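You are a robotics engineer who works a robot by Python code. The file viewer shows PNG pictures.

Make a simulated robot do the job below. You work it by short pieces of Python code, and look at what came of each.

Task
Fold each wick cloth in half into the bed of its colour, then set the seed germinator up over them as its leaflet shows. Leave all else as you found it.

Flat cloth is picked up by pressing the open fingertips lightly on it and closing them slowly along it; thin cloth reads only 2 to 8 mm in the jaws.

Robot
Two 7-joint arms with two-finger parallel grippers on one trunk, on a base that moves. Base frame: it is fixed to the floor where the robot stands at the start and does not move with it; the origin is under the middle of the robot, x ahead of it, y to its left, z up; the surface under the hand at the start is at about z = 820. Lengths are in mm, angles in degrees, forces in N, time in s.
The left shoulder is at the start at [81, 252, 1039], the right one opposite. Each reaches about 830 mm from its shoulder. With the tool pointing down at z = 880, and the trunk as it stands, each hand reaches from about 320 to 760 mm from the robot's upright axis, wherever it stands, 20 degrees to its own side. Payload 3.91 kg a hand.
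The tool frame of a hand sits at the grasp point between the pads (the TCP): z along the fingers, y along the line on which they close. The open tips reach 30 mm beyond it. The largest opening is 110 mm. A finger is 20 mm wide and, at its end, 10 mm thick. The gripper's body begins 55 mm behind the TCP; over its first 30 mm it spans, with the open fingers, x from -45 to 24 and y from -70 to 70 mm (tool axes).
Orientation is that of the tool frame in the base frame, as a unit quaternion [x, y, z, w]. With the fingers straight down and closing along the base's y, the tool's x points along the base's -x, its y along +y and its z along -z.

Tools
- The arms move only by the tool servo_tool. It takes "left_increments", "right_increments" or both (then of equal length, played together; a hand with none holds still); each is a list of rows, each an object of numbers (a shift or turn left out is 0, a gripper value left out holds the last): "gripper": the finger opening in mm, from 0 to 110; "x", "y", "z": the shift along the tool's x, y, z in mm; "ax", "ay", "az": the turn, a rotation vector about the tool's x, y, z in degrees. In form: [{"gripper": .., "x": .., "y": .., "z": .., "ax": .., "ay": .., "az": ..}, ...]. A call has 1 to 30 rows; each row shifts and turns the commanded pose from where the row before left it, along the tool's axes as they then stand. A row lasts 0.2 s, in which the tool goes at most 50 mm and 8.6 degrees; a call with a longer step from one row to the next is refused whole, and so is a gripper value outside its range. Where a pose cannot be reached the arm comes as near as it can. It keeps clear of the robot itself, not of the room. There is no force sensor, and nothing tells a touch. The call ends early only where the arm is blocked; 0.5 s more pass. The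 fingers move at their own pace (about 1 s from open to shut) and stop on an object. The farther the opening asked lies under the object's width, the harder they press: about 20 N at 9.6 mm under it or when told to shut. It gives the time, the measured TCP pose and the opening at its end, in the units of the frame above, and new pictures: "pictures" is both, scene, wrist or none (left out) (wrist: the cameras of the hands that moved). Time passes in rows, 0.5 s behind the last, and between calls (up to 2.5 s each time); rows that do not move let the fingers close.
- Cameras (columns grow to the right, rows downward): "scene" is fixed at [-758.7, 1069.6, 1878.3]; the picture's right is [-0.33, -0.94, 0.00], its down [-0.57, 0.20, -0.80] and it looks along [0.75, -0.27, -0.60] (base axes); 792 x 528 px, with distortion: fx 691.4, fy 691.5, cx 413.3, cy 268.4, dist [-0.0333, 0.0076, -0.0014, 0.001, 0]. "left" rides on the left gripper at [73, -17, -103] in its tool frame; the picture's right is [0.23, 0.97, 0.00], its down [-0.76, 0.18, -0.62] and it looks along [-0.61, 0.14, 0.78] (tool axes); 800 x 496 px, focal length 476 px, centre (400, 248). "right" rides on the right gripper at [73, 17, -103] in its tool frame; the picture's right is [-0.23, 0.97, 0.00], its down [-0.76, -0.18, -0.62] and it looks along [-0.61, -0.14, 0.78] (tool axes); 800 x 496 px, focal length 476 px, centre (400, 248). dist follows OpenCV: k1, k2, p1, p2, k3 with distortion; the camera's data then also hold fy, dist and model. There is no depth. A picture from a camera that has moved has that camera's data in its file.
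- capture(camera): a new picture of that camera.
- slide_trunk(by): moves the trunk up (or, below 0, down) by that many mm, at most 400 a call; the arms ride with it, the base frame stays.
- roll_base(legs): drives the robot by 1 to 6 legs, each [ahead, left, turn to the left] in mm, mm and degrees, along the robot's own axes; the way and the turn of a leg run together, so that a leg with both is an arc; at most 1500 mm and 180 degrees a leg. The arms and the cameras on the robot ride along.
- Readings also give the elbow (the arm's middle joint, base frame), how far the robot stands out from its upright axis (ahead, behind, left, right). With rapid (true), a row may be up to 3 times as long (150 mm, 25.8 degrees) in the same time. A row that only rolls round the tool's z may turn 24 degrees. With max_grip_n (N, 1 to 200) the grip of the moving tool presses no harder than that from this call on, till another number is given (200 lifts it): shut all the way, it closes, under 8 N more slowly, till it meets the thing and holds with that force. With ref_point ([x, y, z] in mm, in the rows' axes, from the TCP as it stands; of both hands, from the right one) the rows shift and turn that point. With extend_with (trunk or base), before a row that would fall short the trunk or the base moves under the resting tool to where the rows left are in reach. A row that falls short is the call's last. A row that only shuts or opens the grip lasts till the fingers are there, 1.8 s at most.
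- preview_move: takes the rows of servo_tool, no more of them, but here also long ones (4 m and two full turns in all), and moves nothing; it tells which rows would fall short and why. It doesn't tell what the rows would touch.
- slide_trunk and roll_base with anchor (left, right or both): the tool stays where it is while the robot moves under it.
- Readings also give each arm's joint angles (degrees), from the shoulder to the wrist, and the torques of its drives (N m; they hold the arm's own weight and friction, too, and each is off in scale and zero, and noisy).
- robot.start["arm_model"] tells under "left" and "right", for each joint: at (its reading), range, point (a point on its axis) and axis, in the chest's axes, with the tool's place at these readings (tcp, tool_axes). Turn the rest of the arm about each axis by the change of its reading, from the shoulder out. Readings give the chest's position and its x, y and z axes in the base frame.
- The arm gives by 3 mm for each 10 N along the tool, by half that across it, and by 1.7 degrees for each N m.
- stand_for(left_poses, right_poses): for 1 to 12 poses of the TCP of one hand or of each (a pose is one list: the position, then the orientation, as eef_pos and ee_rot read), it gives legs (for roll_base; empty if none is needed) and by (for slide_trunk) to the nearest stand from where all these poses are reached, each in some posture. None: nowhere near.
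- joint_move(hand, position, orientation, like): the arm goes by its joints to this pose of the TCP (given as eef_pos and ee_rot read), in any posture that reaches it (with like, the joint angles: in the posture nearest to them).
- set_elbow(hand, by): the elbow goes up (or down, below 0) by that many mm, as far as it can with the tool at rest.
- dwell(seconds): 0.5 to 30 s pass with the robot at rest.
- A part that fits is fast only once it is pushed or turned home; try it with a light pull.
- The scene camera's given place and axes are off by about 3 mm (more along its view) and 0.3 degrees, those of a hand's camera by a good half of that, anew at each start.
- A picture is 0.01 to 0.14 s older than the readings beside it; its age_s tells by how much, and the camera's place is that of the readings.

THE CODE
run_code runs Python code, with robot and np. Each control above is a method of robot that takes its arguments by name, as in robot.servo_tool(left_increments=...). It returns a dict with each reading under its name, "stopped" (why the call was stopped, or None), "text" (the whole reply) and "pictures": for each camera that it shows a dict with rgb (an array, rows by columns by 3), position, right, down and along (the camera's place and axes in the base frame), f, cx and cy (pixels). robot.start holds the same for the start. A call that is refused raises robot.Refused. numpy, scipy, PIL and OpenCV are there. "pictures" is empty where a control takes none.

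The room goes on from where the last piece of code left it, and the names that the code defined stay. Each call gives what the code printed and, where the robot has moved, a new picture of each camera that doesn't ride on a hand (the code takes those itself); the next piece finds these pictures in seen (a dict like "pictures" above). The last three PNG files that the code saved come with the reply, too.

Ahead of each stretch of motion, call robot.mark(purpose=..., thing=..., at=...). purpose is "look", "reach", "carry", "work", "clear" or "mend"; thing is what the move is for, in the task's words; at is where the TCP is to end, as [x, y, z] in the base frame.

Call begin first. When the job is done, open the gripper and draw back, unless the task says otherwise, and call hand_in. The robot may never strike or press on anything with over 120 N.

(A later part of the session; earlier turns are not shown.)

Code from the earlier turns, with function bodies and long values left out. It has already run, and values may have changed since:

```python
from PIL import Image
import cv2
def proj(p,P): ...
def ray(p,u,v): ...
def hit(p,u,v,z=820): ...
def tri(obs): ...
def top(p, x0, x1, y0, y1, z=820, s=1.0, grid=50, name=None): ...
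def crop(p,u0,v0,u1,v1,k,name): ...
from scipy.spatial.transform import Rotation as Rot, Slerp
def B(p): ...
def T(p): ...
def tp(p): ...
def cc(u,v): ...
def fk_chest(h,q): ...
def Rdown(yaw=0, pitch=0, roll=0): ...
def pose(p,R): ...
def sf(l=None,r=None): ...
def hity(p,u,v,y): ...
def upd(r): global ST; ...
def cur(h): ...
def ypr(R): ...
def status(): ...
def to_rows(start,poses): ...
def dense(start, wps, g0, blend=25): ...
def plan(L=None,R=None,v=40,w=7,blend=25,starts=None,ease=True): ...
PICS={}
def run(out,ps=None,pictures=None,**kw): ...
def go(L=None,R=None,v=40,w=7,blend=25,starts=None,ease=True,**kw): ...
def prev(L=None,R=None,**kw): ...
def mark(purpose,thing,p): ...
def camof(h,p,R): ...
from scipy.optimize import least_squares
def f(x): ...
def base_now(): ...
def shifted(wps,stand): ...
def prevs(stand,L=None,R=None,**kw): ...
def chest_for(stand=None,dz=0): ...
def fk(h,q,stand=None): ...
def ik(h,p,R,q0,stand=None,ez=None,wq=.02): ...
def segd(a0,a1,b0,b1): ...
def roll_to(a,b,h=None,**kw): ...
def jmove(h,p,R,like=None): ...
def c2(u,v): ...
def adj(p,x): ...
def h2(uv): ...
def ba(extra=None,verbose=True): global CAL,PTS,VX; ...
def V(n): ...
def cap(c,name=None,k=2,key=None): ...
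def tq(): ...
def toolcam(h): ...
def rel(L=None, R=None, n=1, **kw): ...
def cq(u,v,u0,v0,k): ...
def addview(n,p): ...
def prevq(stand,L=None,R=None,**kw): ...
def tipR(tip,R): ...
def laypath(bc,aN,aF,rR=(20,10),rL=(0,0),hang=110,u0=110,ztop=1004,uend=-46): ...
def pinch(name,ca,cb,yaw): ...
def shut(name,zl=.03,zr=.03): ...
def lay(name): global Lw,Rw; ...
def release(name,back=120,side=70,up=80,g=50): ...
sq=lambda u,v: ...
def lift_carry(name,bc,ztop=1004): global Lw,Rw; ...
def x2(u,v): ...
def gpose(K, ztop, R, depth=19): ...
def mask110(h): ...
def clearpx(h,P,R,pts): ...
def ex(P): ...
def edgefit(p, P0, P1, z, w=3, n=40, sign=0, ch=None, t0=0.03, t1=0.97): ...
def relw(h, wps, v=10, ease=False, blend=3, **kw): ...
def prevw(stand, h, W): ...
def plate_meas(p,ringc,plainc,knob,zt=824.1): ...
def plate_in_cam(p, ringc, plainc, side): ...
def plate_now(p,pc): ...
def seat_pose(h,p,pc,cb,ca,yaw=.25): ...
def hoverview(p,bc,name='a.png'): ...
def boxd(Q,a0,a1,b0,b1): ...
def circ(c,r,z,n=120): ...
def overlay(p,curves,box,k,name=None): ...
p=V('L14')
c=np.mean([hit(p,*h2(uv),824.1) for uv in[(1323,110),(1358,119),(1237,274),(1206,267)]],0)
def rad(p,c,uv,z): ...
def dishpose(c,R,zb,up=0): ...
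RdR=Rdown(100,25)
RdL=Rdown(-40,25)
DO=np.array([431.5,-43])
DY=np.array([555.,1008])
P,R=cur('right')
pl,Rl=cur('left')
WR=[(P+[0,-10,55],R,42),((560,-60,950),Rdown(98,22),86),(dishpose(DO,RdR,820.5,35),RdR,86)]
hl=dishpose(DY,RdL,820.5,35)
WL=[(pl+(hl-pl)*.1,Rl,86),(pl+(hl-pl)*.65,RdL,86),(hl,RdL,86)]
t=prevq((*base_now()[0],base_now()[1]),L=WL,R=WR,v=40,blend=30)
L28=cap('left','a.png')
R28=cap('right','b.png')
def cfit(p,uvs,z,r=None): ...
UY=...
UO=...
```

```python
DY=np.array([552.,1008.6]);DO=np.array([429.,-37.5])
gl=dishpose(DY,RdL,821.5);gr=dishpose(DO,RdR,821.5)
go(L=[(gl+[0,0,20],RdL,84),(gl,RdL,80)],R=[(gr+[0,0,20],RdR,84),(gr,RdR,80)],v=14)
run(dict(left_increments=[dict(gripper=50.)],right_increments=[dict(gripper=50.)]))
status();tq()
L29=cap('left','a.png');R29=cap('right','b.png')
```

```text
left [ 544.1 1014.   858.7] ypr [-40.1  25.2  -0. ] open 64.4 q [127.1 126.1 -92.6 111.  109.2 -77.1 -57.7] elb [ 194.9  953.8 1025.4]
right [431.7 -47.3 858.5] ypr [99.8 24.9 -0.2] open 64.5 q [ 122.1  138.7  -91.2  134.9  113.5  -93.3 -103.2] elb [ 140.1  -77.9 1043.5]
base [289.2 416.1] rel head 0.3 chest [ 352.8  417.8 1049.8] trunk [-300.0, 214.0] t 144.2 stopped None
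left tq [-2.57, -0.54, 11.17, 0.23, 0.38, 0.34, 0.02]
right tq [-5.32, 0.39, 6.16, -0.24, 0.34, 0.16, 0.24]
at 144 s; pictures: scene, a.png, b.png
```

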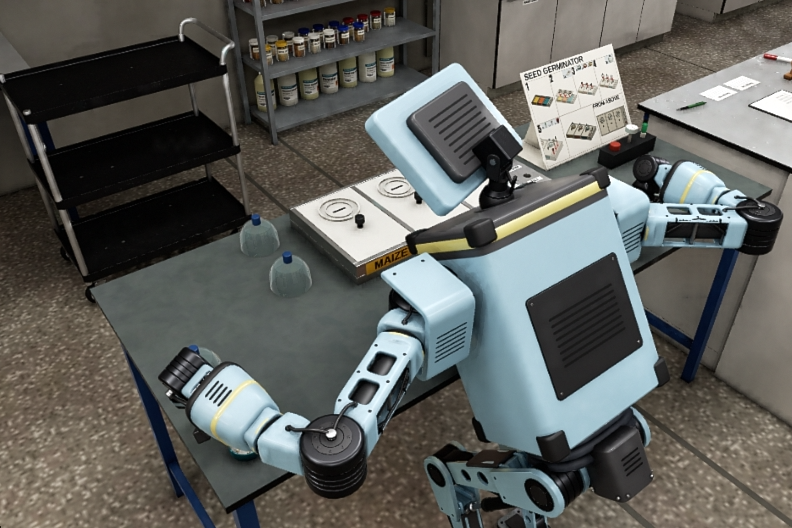

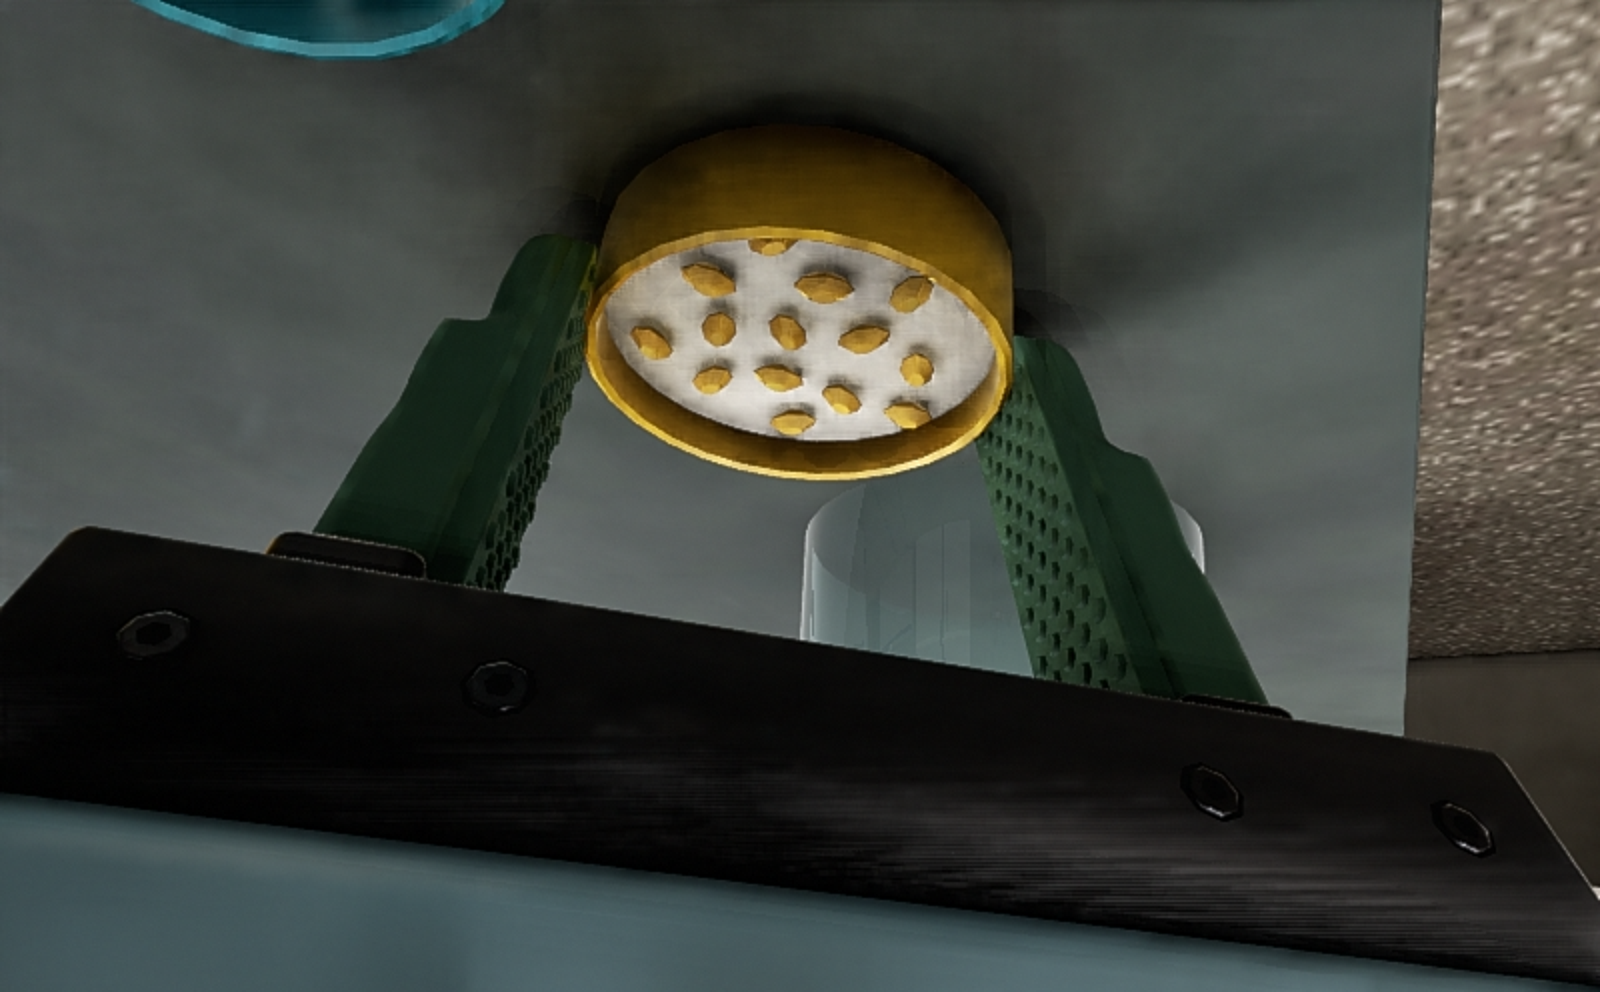

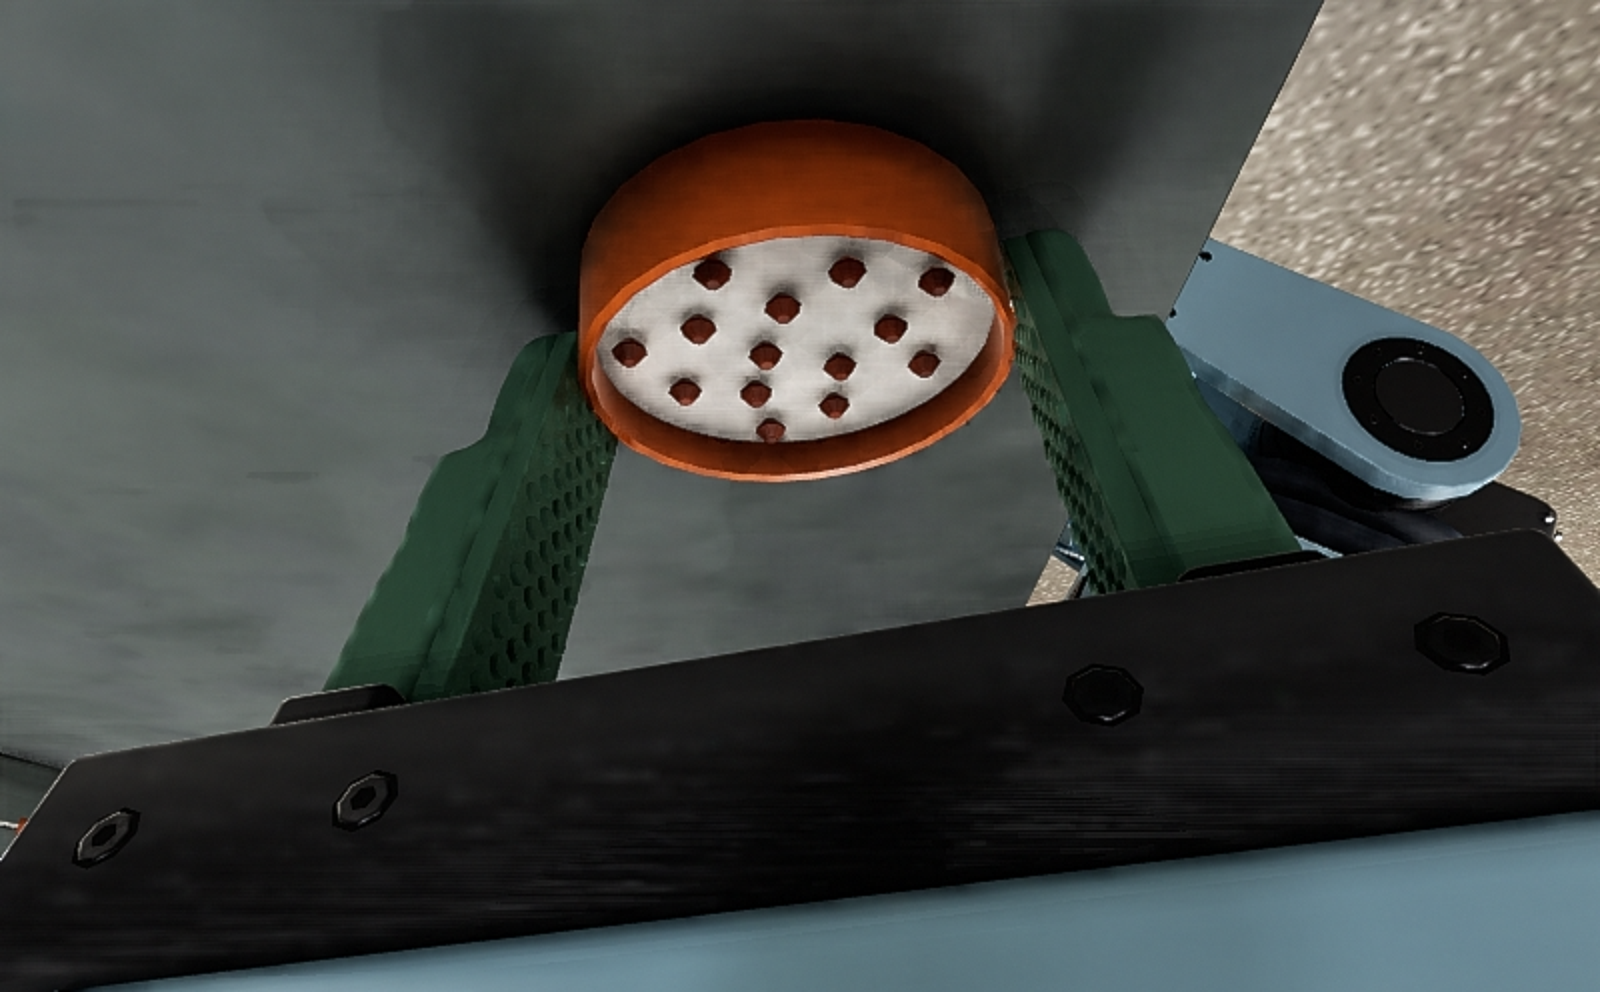

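```python
def cam_M(p): return np.stack([p['right'],p['down'],p['along']],1)
def rimfit(p,uvs,r,z0):
    def f(x):
        Q=np.array([hit(p,*h2(uv),x[2])[:2] for uv in uvs]);return np.linalg.norm(Q-x[:2],axis=1)-r
    Q=np.array([hit(p,*h2(uv),z0) for uv in uvs]);s=least_squares(f,Q.mean(0));return s.x,np.abs(s.fun).max()
UY=[(586,345),(596,297),(665,247),(770,226),(870,238),(960,285),(1012,365),(990,425),(915,469),(815,480),(710,463),(620,412)]
UO=[(581,375),(600,317),(680,254),(810,223),(910,232),(985,272),(1015,330),(995,398),(900,460),(780,482),(680,468),(600,420)]
cy_,e=rimfit(L29,UY,33,841);print(cy_,e);co_,e=rimfit(R29,UO,33,841);print(co_,e)
print('bottom',[ (z,round(rad(L29,cy_,(800,124),z),1),round(rad(R29,co_,(815,120),z),1)) for z in(819,821,823)])
HD=20.
def inhand(p,c): return np.linalg.solve(cam_M(p),c-p['position'])
def held(p,v): return p['position']+cam_M(p)@v
VY=inhand(L29,cy_-[0,0,HD]);VO=inhand(R29,co_-[0,0,HD])
RING=dict(y=np.array([964.3,466.2,879.5]),o=np.array([965.6,276.7,879.5]),t=np.array([966.8,84.5,879.5]))
def place_pose(h,p,v,target,yaw):
    P,R=cur(h);Rz=Rot.from_euler('z',yaw-ypr(R)[0],degrees=True).as_matrix()
    return target+Rz@(P-held(p,v)),Rz@R
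PL,RL=place_pose('left',L29,VY,RING['y'],-20);PR,RR=place_pose('right',R29,VO,RING['o'],20)
print(PL,PR)
pl,Rl=cur('left');pr,Rr=cur('right')
WL=[(pl+[0,0,112],Rl),((760,760,975),Rdown(-30,25)),(PL+[-5,15,50],RL),(PL+[0,0,28],RL),(PL+[0,0,10],RL)]
WR=[(pr+[30,0,100],Rr),((700,0,968),Rdown(60,25)),(PR+[-5,-15,50],RR),(PR+[0,0,28],RR),(PR+[0,0,10],RR)]
t=prevq((*base_now()[0],base_now()[1]),L=WL,R=WR,v=34,w=6,blend=30);print(t)
```

```text
[ 550.9 1006.5  841. ] 0.7445458668543452
[430.  -37.  841.5] 0.7587922987740043
bottom [(819, np.float64(29.6), np.float64(29.0)), (821, np.float64(31.4), np.float64(30.7)), (823, np.float64(33.2), np.float64(32.5))]
[955.3 471.  917.2] [955.8 273.2 916.5]
27 rows: every row is in reach
at 144 s; pictures: scene
```

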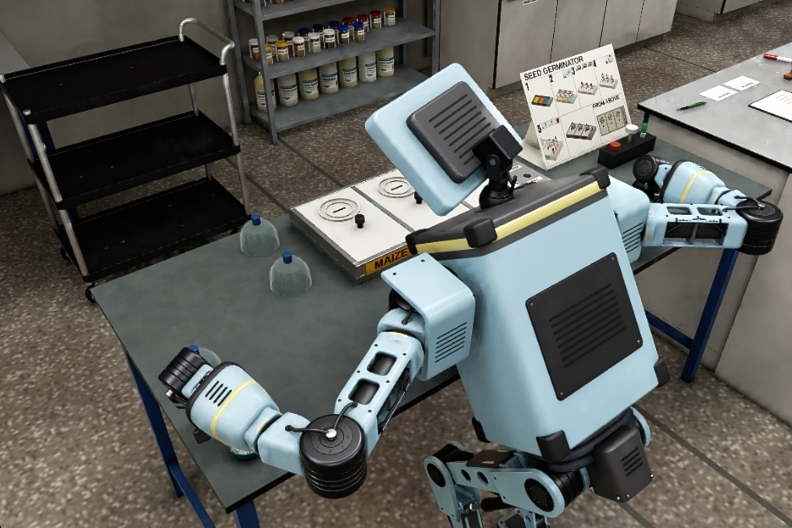

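```python
mark('carry','yellow and orange seed dishes',PL)
go(L=WL,R=WR,v=34,w=6,blend=30);status();tq()
L30=cap('left','a.png');R30=cap('right','b.png');print(held(L30,VY),held(R30,VO))
```

```text
left [956.9 471.1 924.3] ypr [-20.   25.   -0.3] open 64.4 q [123.5  16.6 -79.2  74.6  72.  -80.3  37.5] elb [ 694.9  739.  1045.7]
right [956.1 271.  925.6] ypr [20.3 24.9 -0.3] open 64.5 q [116.2  28.8 -67.8  82.8  67.8 -86.   29.8] elb [ 674.1   33.4 1012.4]
base [289.2 416.1] rel head 0.3 chest [ 352.8  417.7 1049.6] trunk [-300.0, 214.0] t 150.1 stopped None
left tq [27.52, 0.07, 10.77, 0.17, -0.3, 0.59, -0.02]
right tq [19.96, 1.28, 7.8, 1.28, -0.14, 0.56, 0.19]
[966.1 467.4 887.3] [965.2 273.4 886.4]
at 150 s; pictures: scene, a.png, b.png
```

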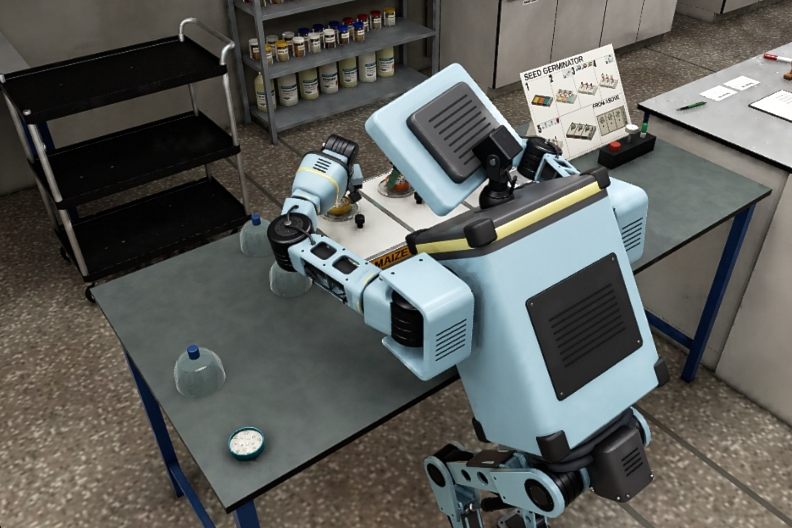

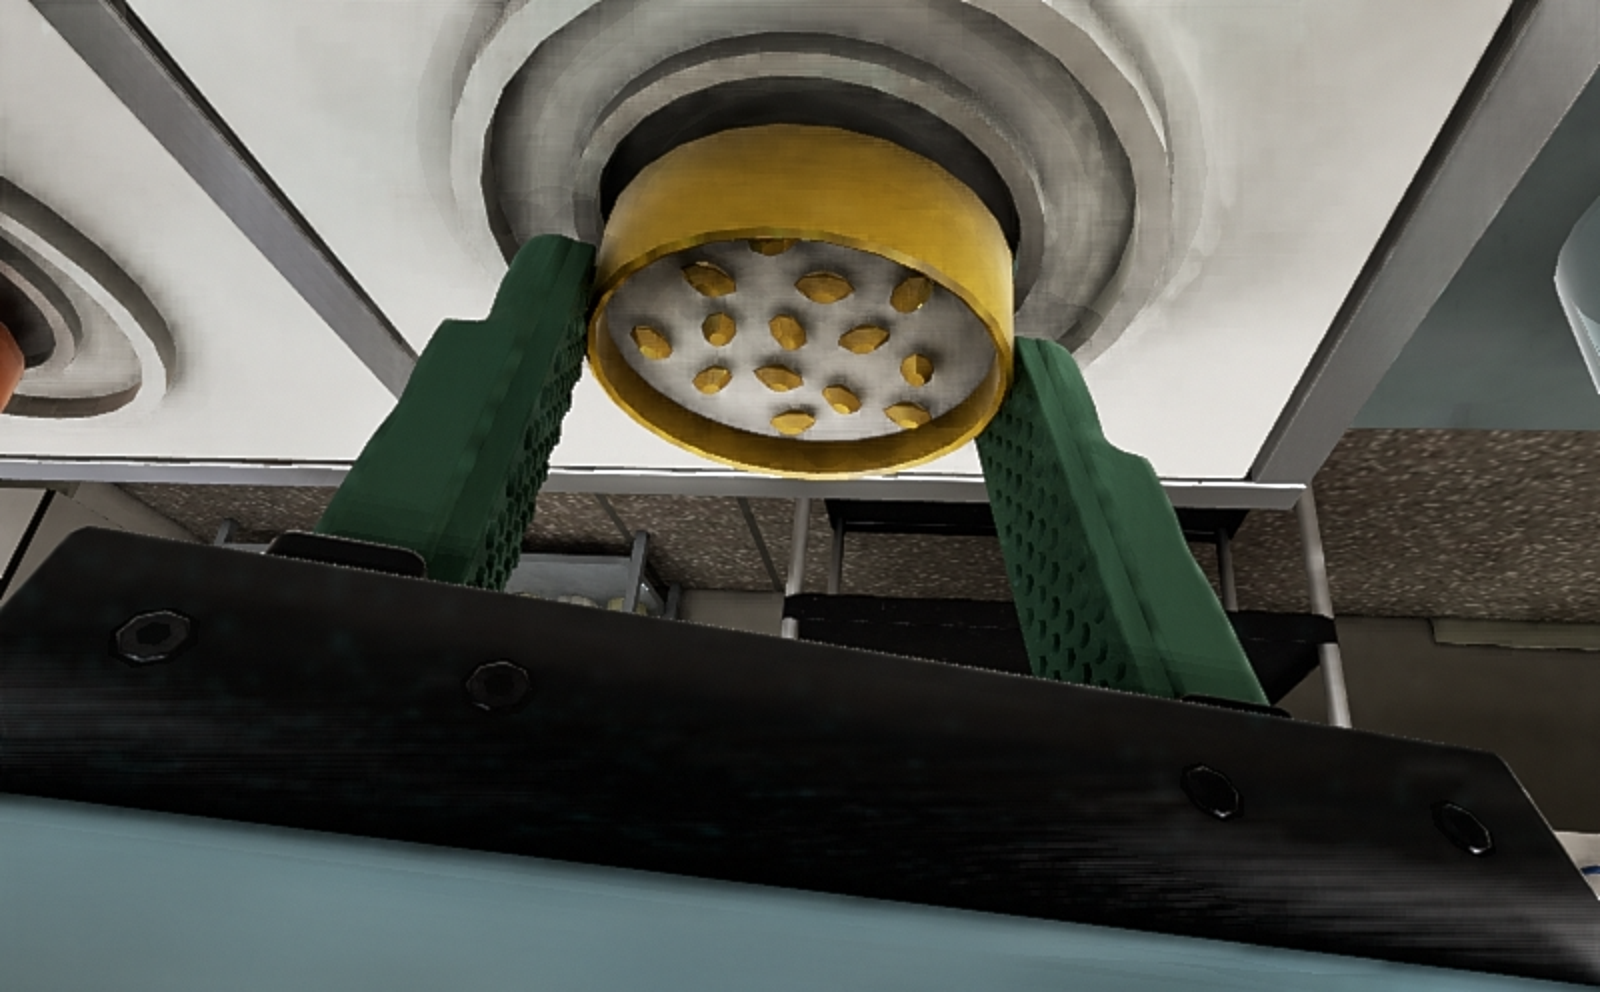

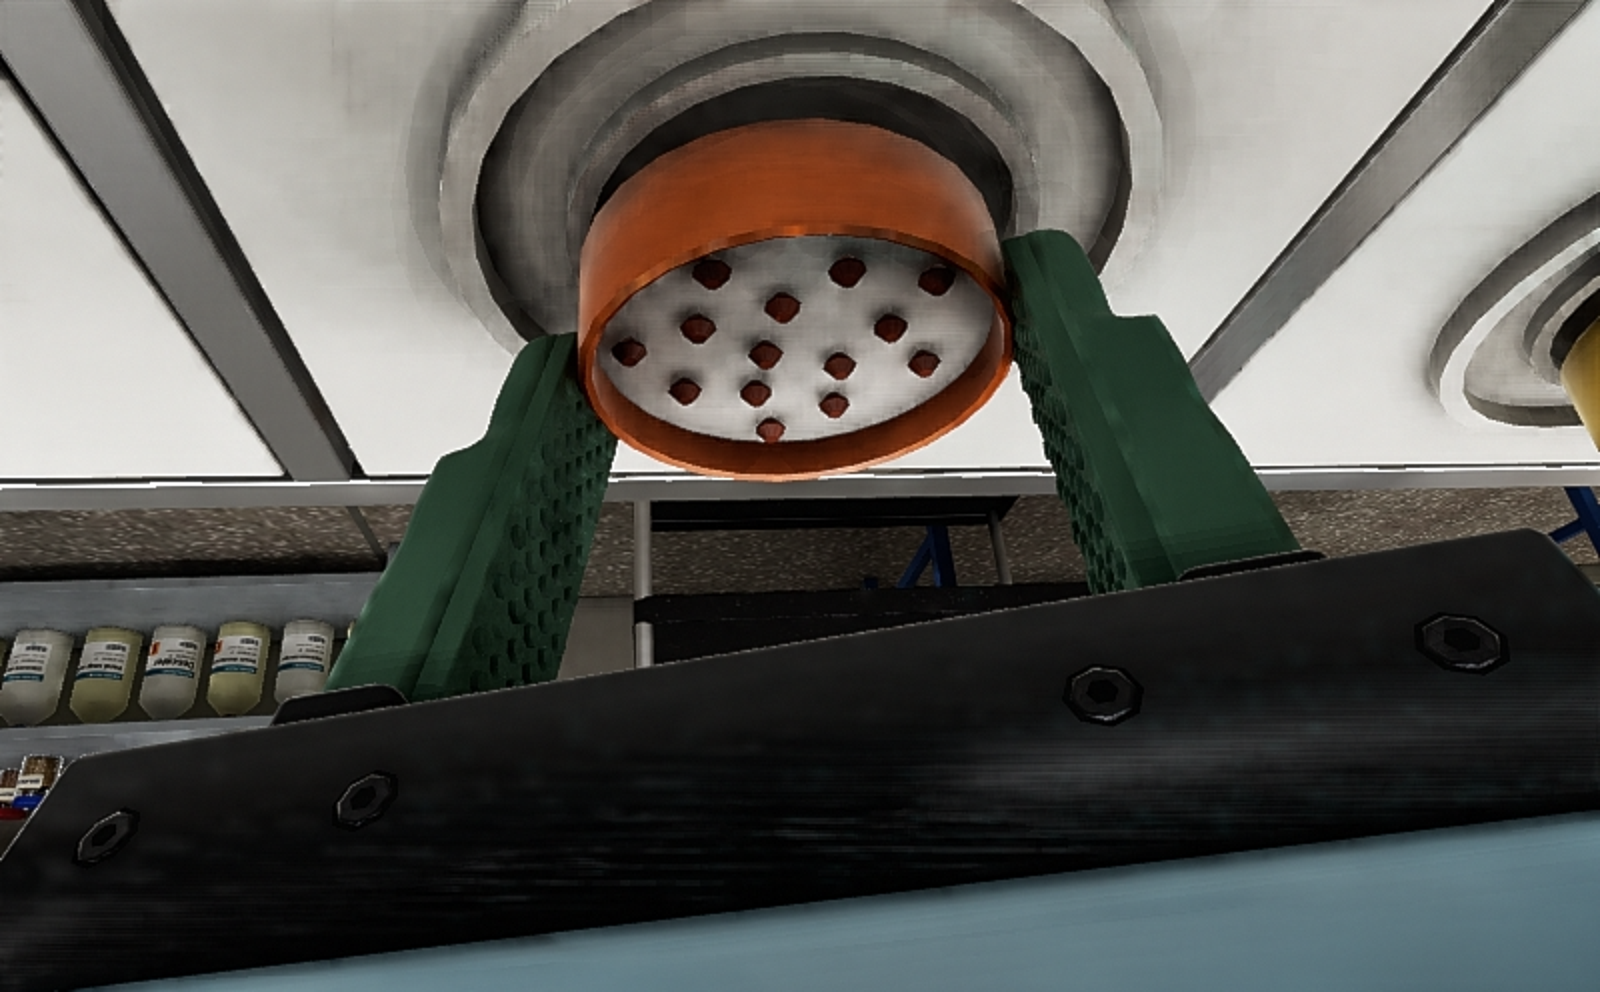

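```python
def ringfit(p,c0,yaw,rings,span=80,show=None):
    g=p['rgb'].astype(np.float32).mean(2);c=np.array(c0,float)
    for it in range(3):
        obs=[]
        for r,dz in rings:
            for t in np.radians(np.linspace(-span,span,41)+yaw+180):
                s=np.arange(-3,3.01,.1)*(1 if it==0 else .5);Q=np.c_[c[0]+(r+s)*np.cos(t),c[1]+(r+s)*np.sin(t),np.full(len(s),c[2]+dz)]
                uv=proj(p,Q).astype(np.float32)
                if uv.min()<2: continue
                pr=cv2.remap(g,uv[None,:,0],uv[None,:,1],cv2.INTER_CUBIC)[0];gr=np.gradient(cv2.GaussianBlur(pr[None],(0,0),2)[0]);i=gr.argmax()
                if 2<i<len(s)-3: obs.append((r,dz,uv[i]))
        def f(x): return [np.linalg.norm(hit(p,*uv,x[2]+dz)[:2]-x[:2])-r for r,dz,uv in obs]
        s=least_squares(f,c,loss='cauchy',f_scale=.3);c=s.x
    print('ring',c,'n',len(obs),'med',np.median(np.abs(s.fun)).round(2));return c
RS=[(34.5,4),(51.5,6)]
cY=ringfit(L30,RING['y'],-20,RS);cO=ringfit(R30,RING['o'],20,RS)
print(cY-held(L30,VY),cO-held(R30,VO))
ims=[overlay(p,[(circ(c,34.5,c[2]+4),(255,0,0)),(circ(c,51.5,c[2]+6),(255,0,0)),(circ(held(p,v),33,held(p,v)[2]+HD),(0,0,255)),(circ(held(p,v),33,held(p,v)[2]+2),(0,255,0))],(200,0,610,250),3) for p,c,v in((L30,cY,VY),(R30,cO,VO))]
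Image.fromarray(np.vstack(ims)).save('a.png')
```

```text
ring [964.5 466.8 879.6] n 67 med 0.07
ring [964.9 276.  878.1] n 67 med 0.07
[-1.6 -0.6 -7.8] [-0.3  2.6 -8.3]
at 150 s; pictures: a.png
```

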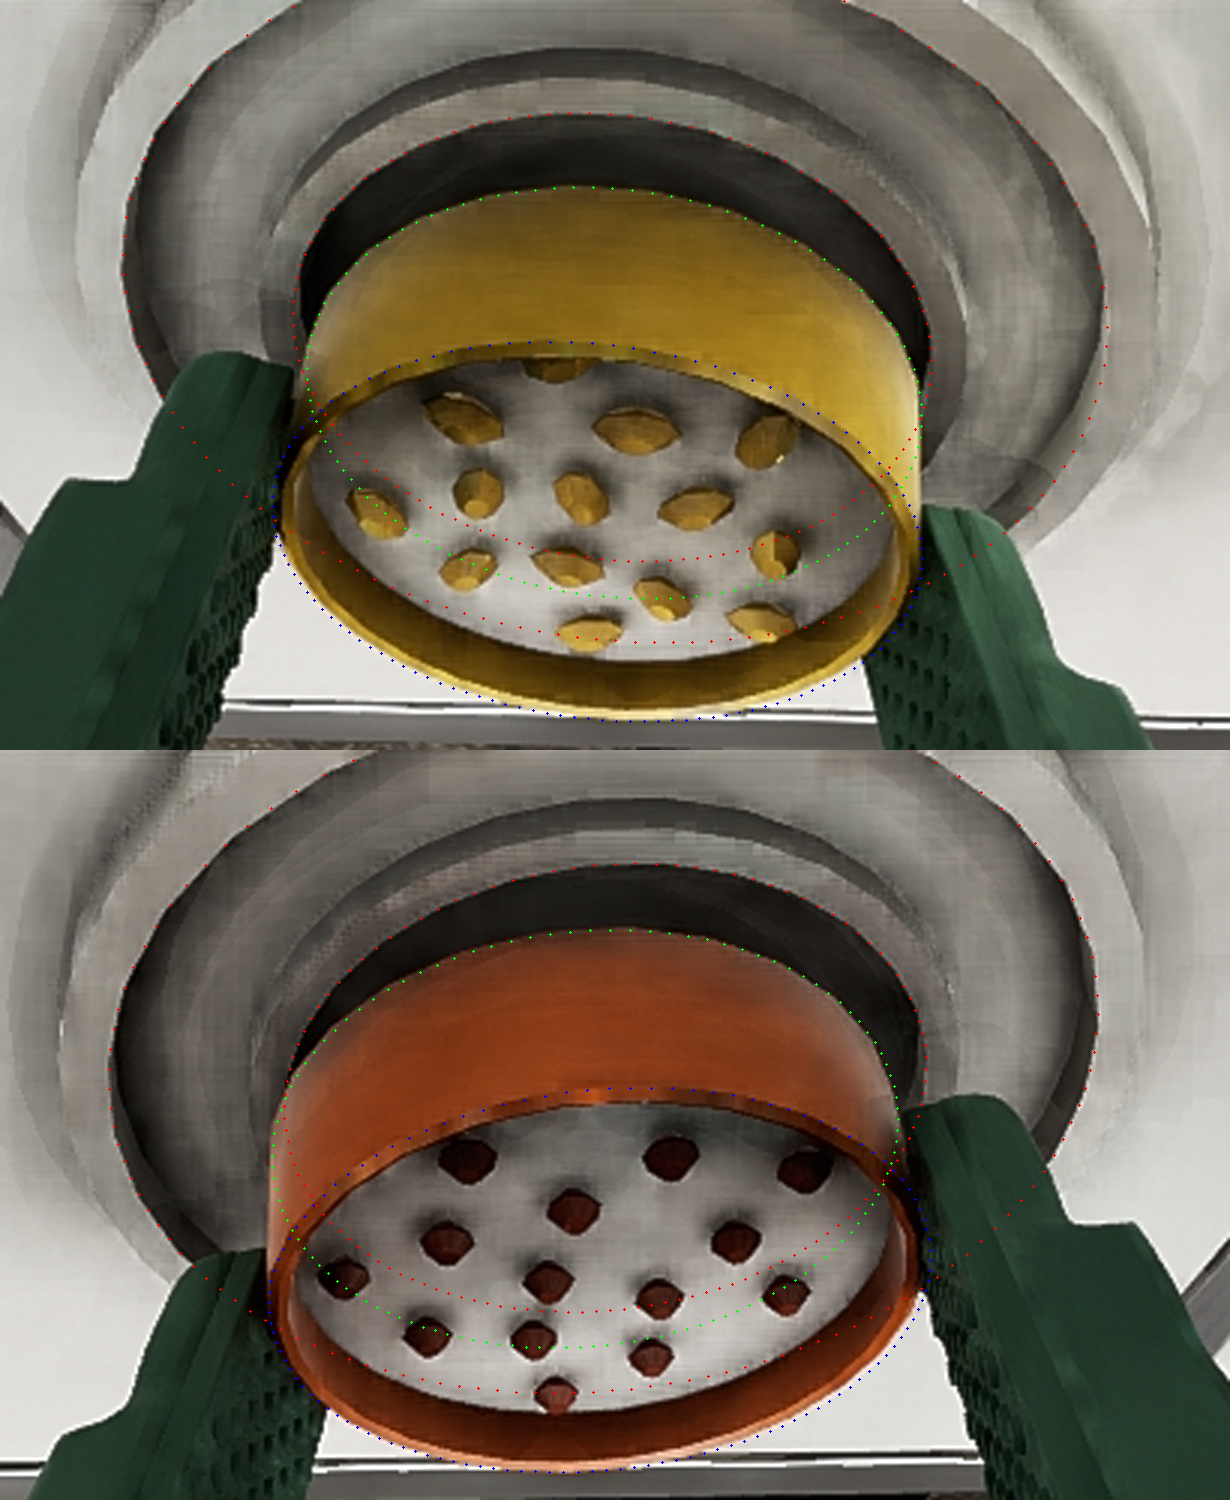

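```python
status()
pL=cap('left','a.png'); pR=cap('right','b.png')
```

```text
left [956.9 471.1 924.3] ypr [-20.   25.   -0.3] open 64.4 q [123.5  16.6 -79.2  74.6  72.  -80.3  37.5] elb [ 694.9  739.  1045.7]
right [956.1 271.  925.6] ypr [20.3 24.9 -0.3] open 64.5 q [116.2  28.8 -67.8  82.8  67.8 -86.   29.8] elb [ 674.1   33.4 1012.4]
base [289.2 416.1] rel head 0.3 chest [ 352.8  417.7 1049.6] trunk [-300.0, 214.0] t 150.1 stopped None
at 150 s; pictures: a.png, b.png
```

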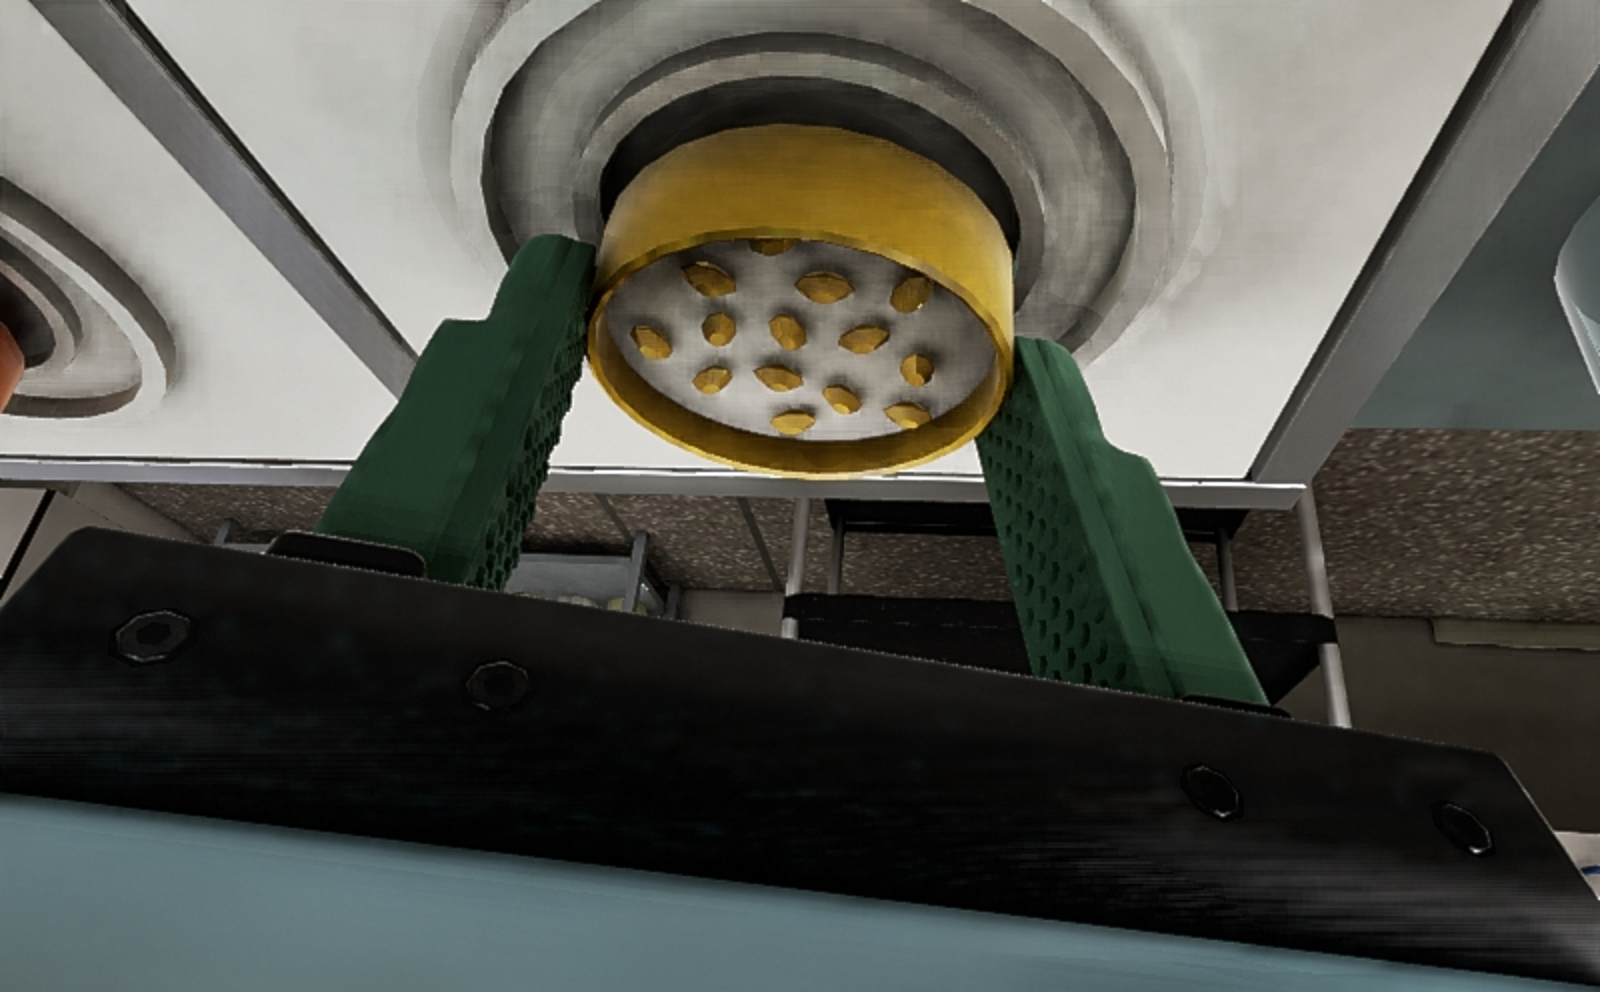

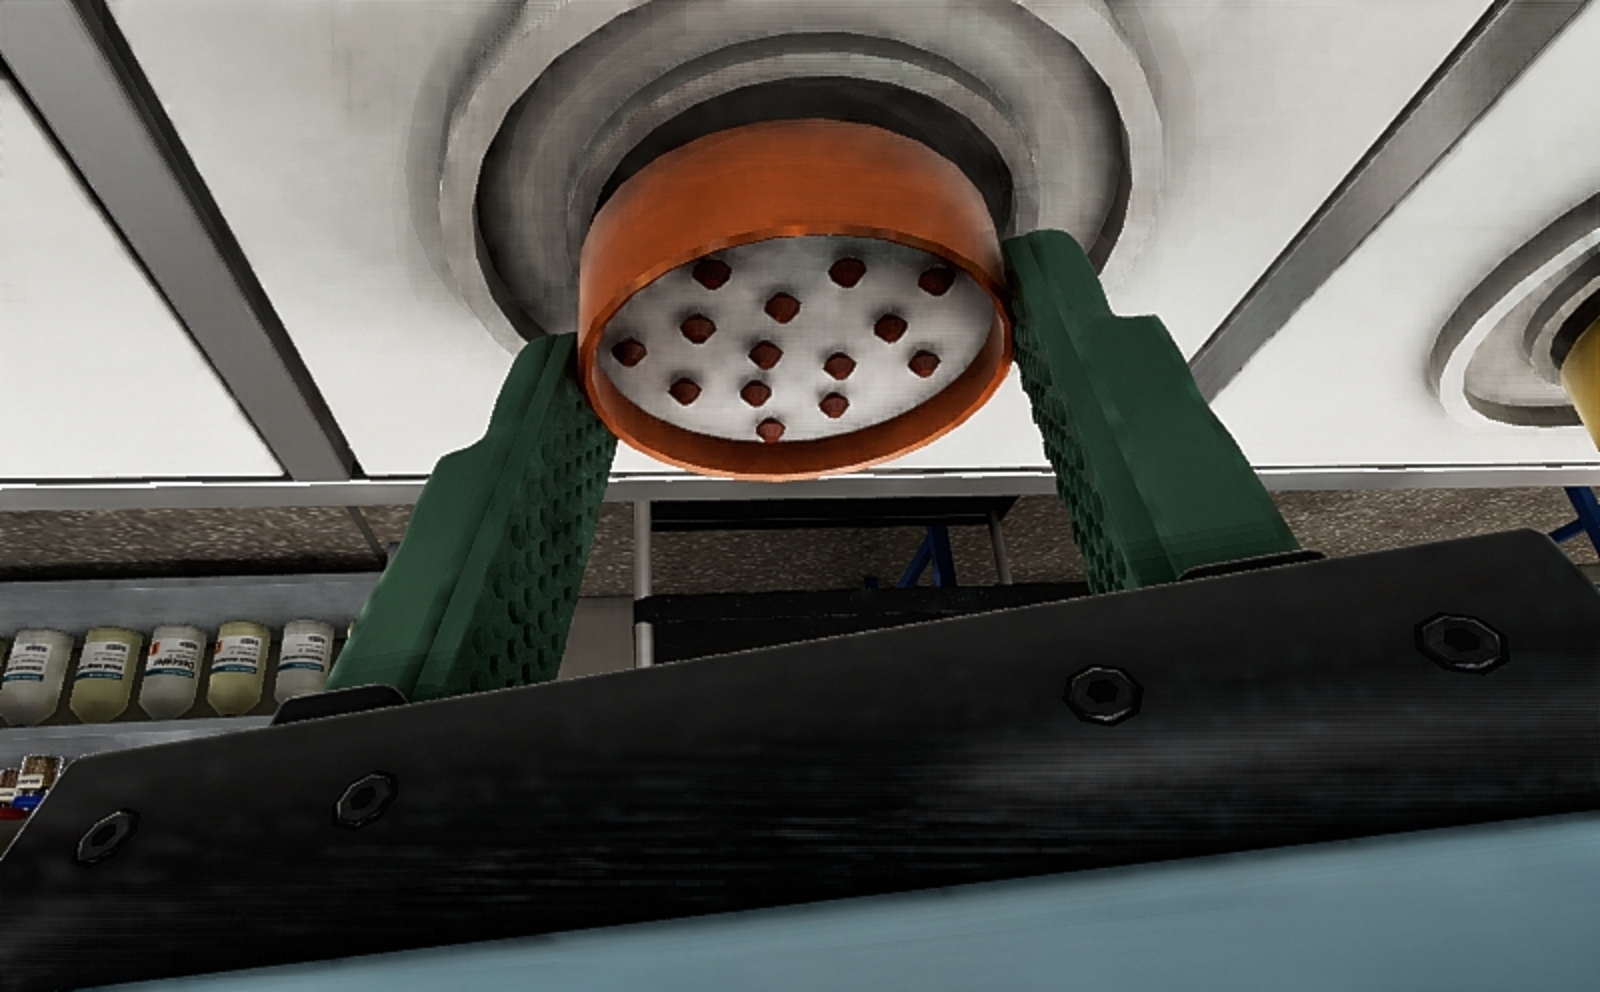

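```python
print(held(pL,VY),held(pR,VO))
cy=ringfit(pL,RING['y'],-20,RS); co=ringfit(pR,RING['o'],20,RS)
print(cy-held(pL,VY), co-held(pR,VO))
```

```text
[966.1 467.4 887.3] [965.2 273.4 886.4]
ring [964.5 466.8 879.5] n 67 med 0.06
ring [964.9 276.  878.1] n 67 med 0.07
[-1.6 -0.6 -7.9] [-0.3  2.6 -8.3]
at 150 s; pictures: none, as the robot has not moved
```

```python
(pl,Rl),(pr,Rr)=cur('left'),cur('right')
dl=np.array([-1.6,-.6,0]);dr=np.array([-.3,2.6,0]);Z=np.array([0,0,1.])
mark('carry','yellow and orange seed dishes',pl+dl-9*Z)
go(L=[(pl+dl-1.5*Z,Rl),(pl+dl-9.0*Z,Rl)],R=[(pr+dr-1.5*Z,Rr),(pr+dr-9.4*Z,Rr)],v=3.0,blend=.5,ease=False)
status();tq()
pL=cap('left','a.png'); pR=cap('right','b.png')
cy=ringfit(pL,RING['y'],-20,RS); co=ringfit(pR,RING['o'],20,RS)
print(cy-held(pL,VY), co-held(pR,VO))
```

```text
left [954.7 471.6 918.1] ypr [-19.9  25.1  -0.1] open 64.4 q [122.8  17.  -79.4  75.5  71.3 -79.9  38. ] elb [ 693.   740.8 1036.9]
right [956.1 274.  917.7] ypr [20.3 24.9 -0.3] open 64.5 q [115.4  28.5 -68.   82.8  67.1 -85.3  30.1] elb [ 674.9   32.5 1006.7]
base [289.2 416.1] rel head 0.3 chest [ 352.5  417.8 1049.6] trunk [-300.0, 214.0] t 151.2 stopped None
left tq [24.5, 0.24, 9.16, 0.33, -0.17, 0.28, 0.03]
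right tq [18.15, 1.32, 7.05, 1.14, -0.18, 0.51, 0.19]
ring [965.8 467.1 879.6] n 79 med 0.08
ring [964.5 276.5 878.3] n 75 med 0.06
[ 0.2 -0.8 -1.1] [-0.5 -0.9 -0.6]
at 151 s; pictures: scene, a.png, b.png
```

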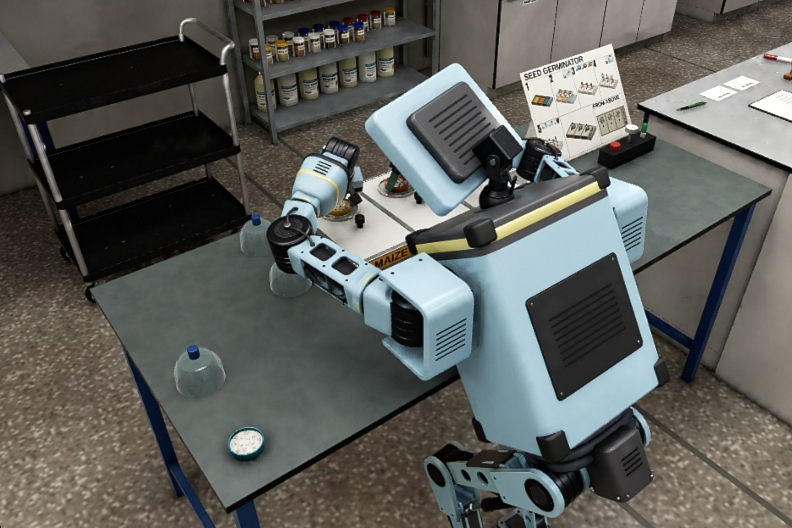

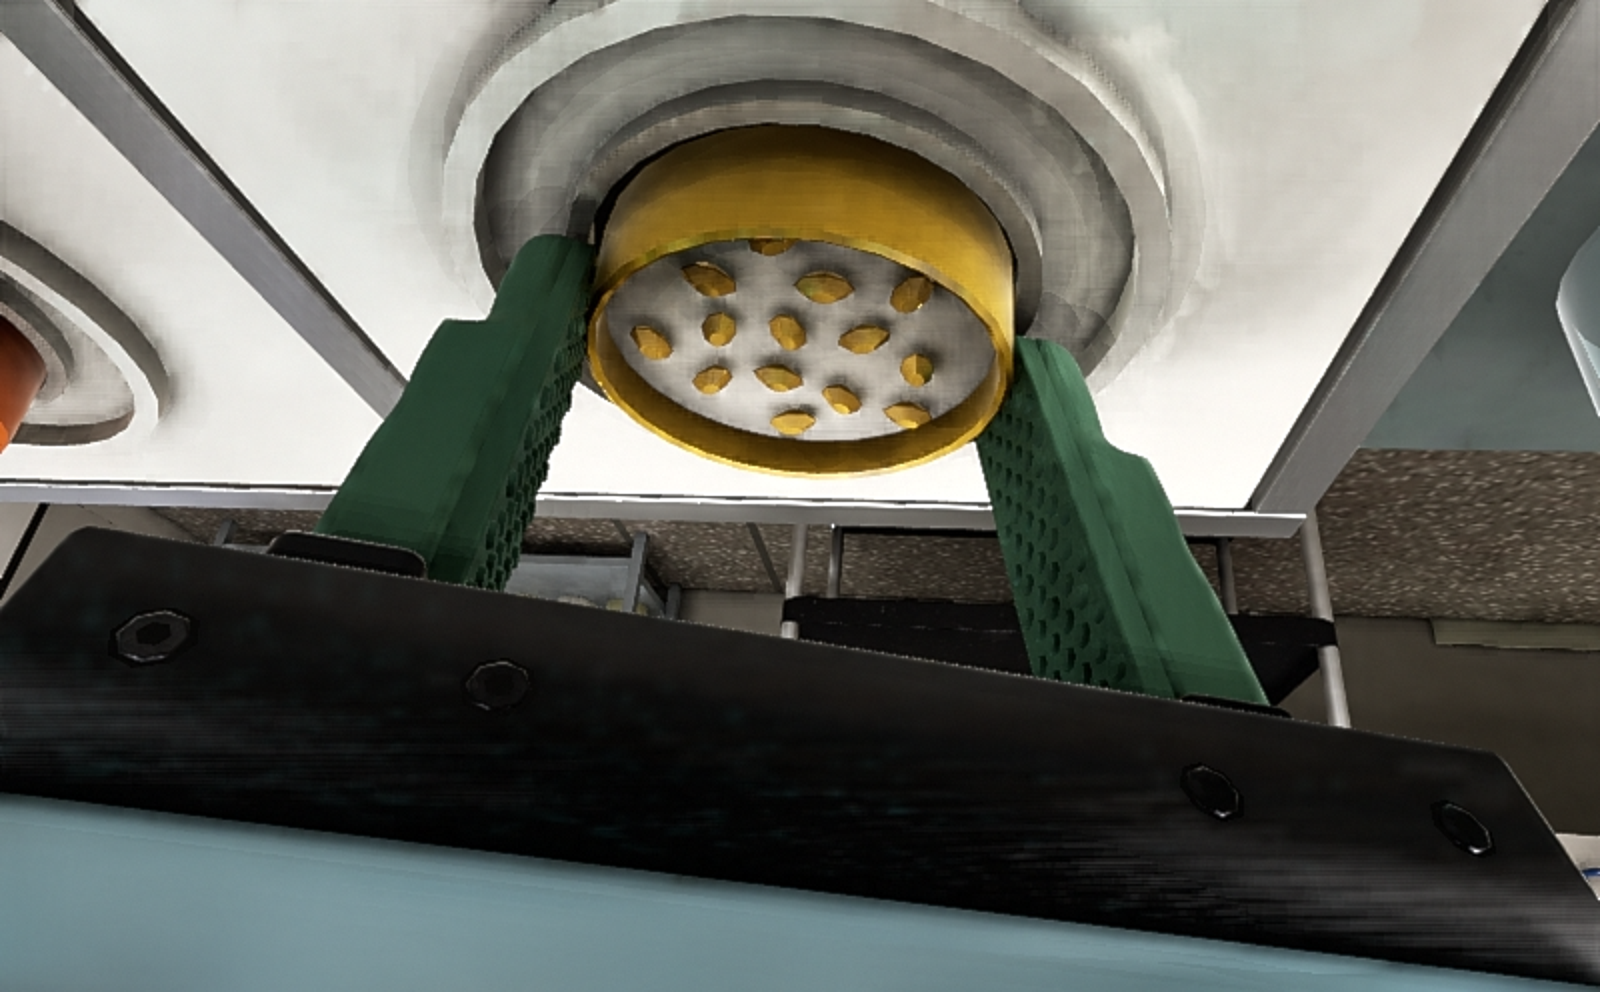

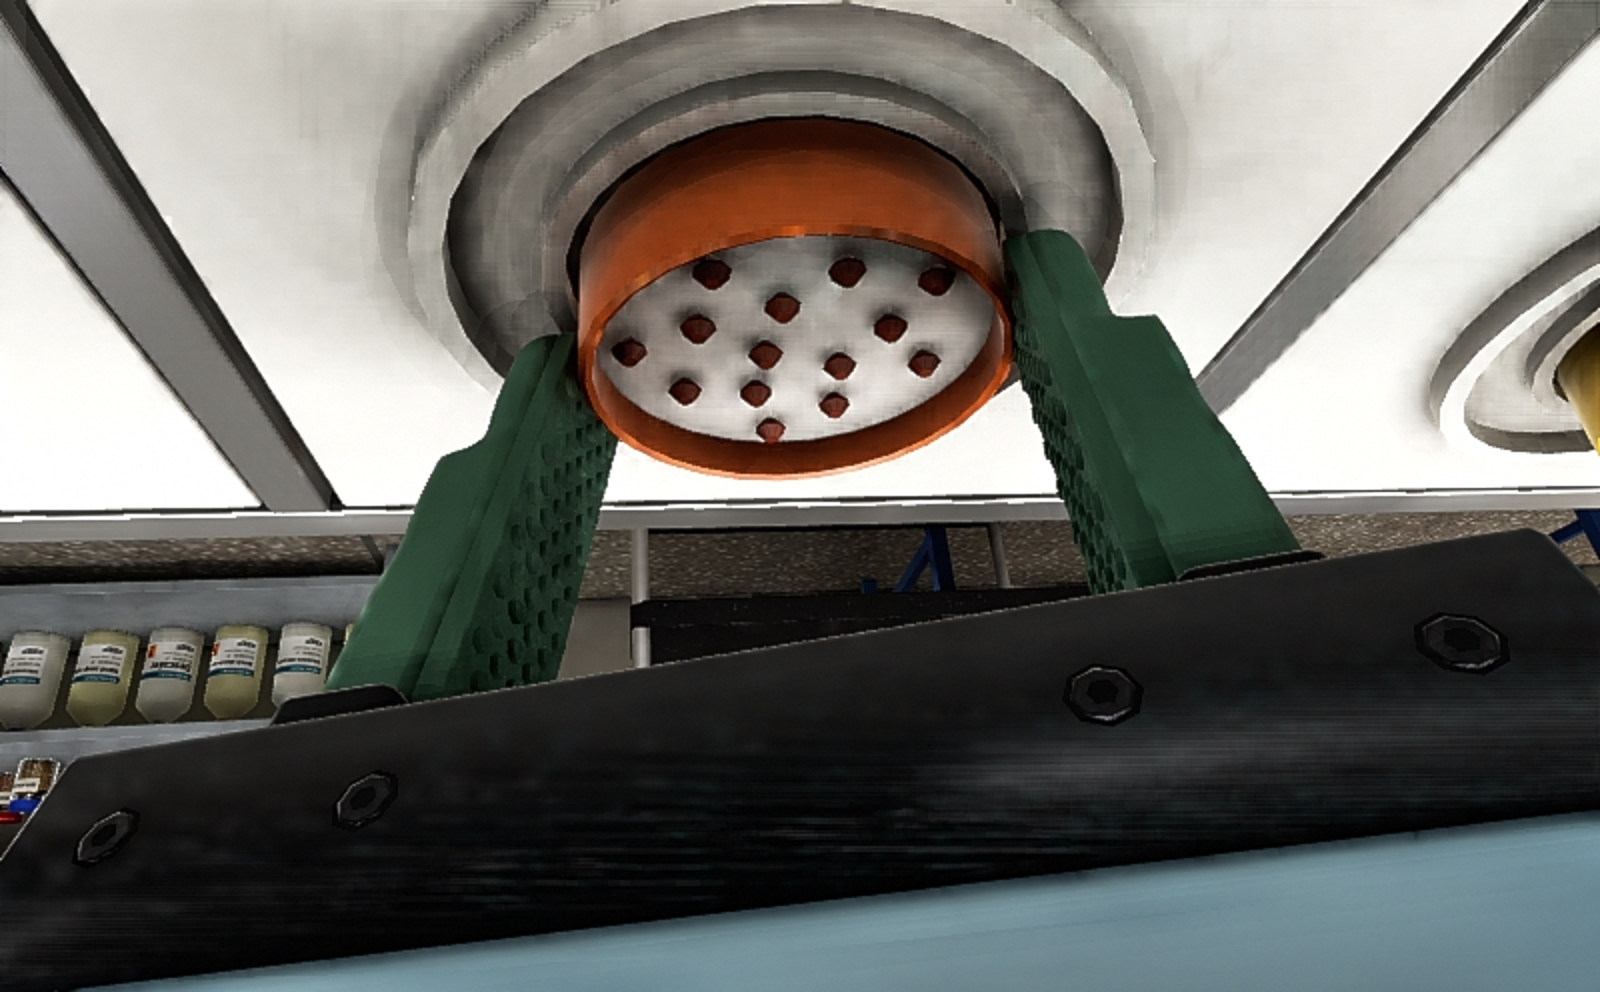

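```python
(pl,Rl),(pr,Rr)=cur('left'),cur('right')
RdL=Rdown(-40,25);cT=np.array([451.,1002.])
hv=dishpose(cT,RdL,820.5,35);print(hv)
Rpk=Rdown(-15,15)
WL=[(pl+[0,0,30],Rl,76),(pl+[-15,15,75],Rl,76),(np.array([720,770,1010.]),Rdown(-28,25),80),(hv+[10,-20,90],RdL,86),(hv,RdL,86)]
WR=[(pr+[0,0,30],Rr,76),(pr+[-15,-15,75],Rr,76),(np.array([790,60,1030.]),Rdown(5,20),70),(np.array([700,-150,1030.]),Rdown(-12,15),50),(np.array([690,-185,1025.]),Rpk,45)]
print(prevq((*base_now()[0],base_now()[1]),L=WL,R=WR))
for k,n in (('R1','a.png'),('R2','b.png')):
    p=V(k);im=Image.fromarray(p['rgb']);im.resize((im.width*2,im.height*2),Image.BICUBIC).save(n);print(k,p['position'])
crop(PICS['scene'],500,30,700,190,6,'c.png')
```

```text
[ 443.2 1008.5  892.7]
23 rows: every row is in reach
R1 [ 426.5 -511.4 1038.6]
R2 [ 446.  -245.2 1038.9]
at 151 s; pictures: scene, a.png, b.png, c.png
```

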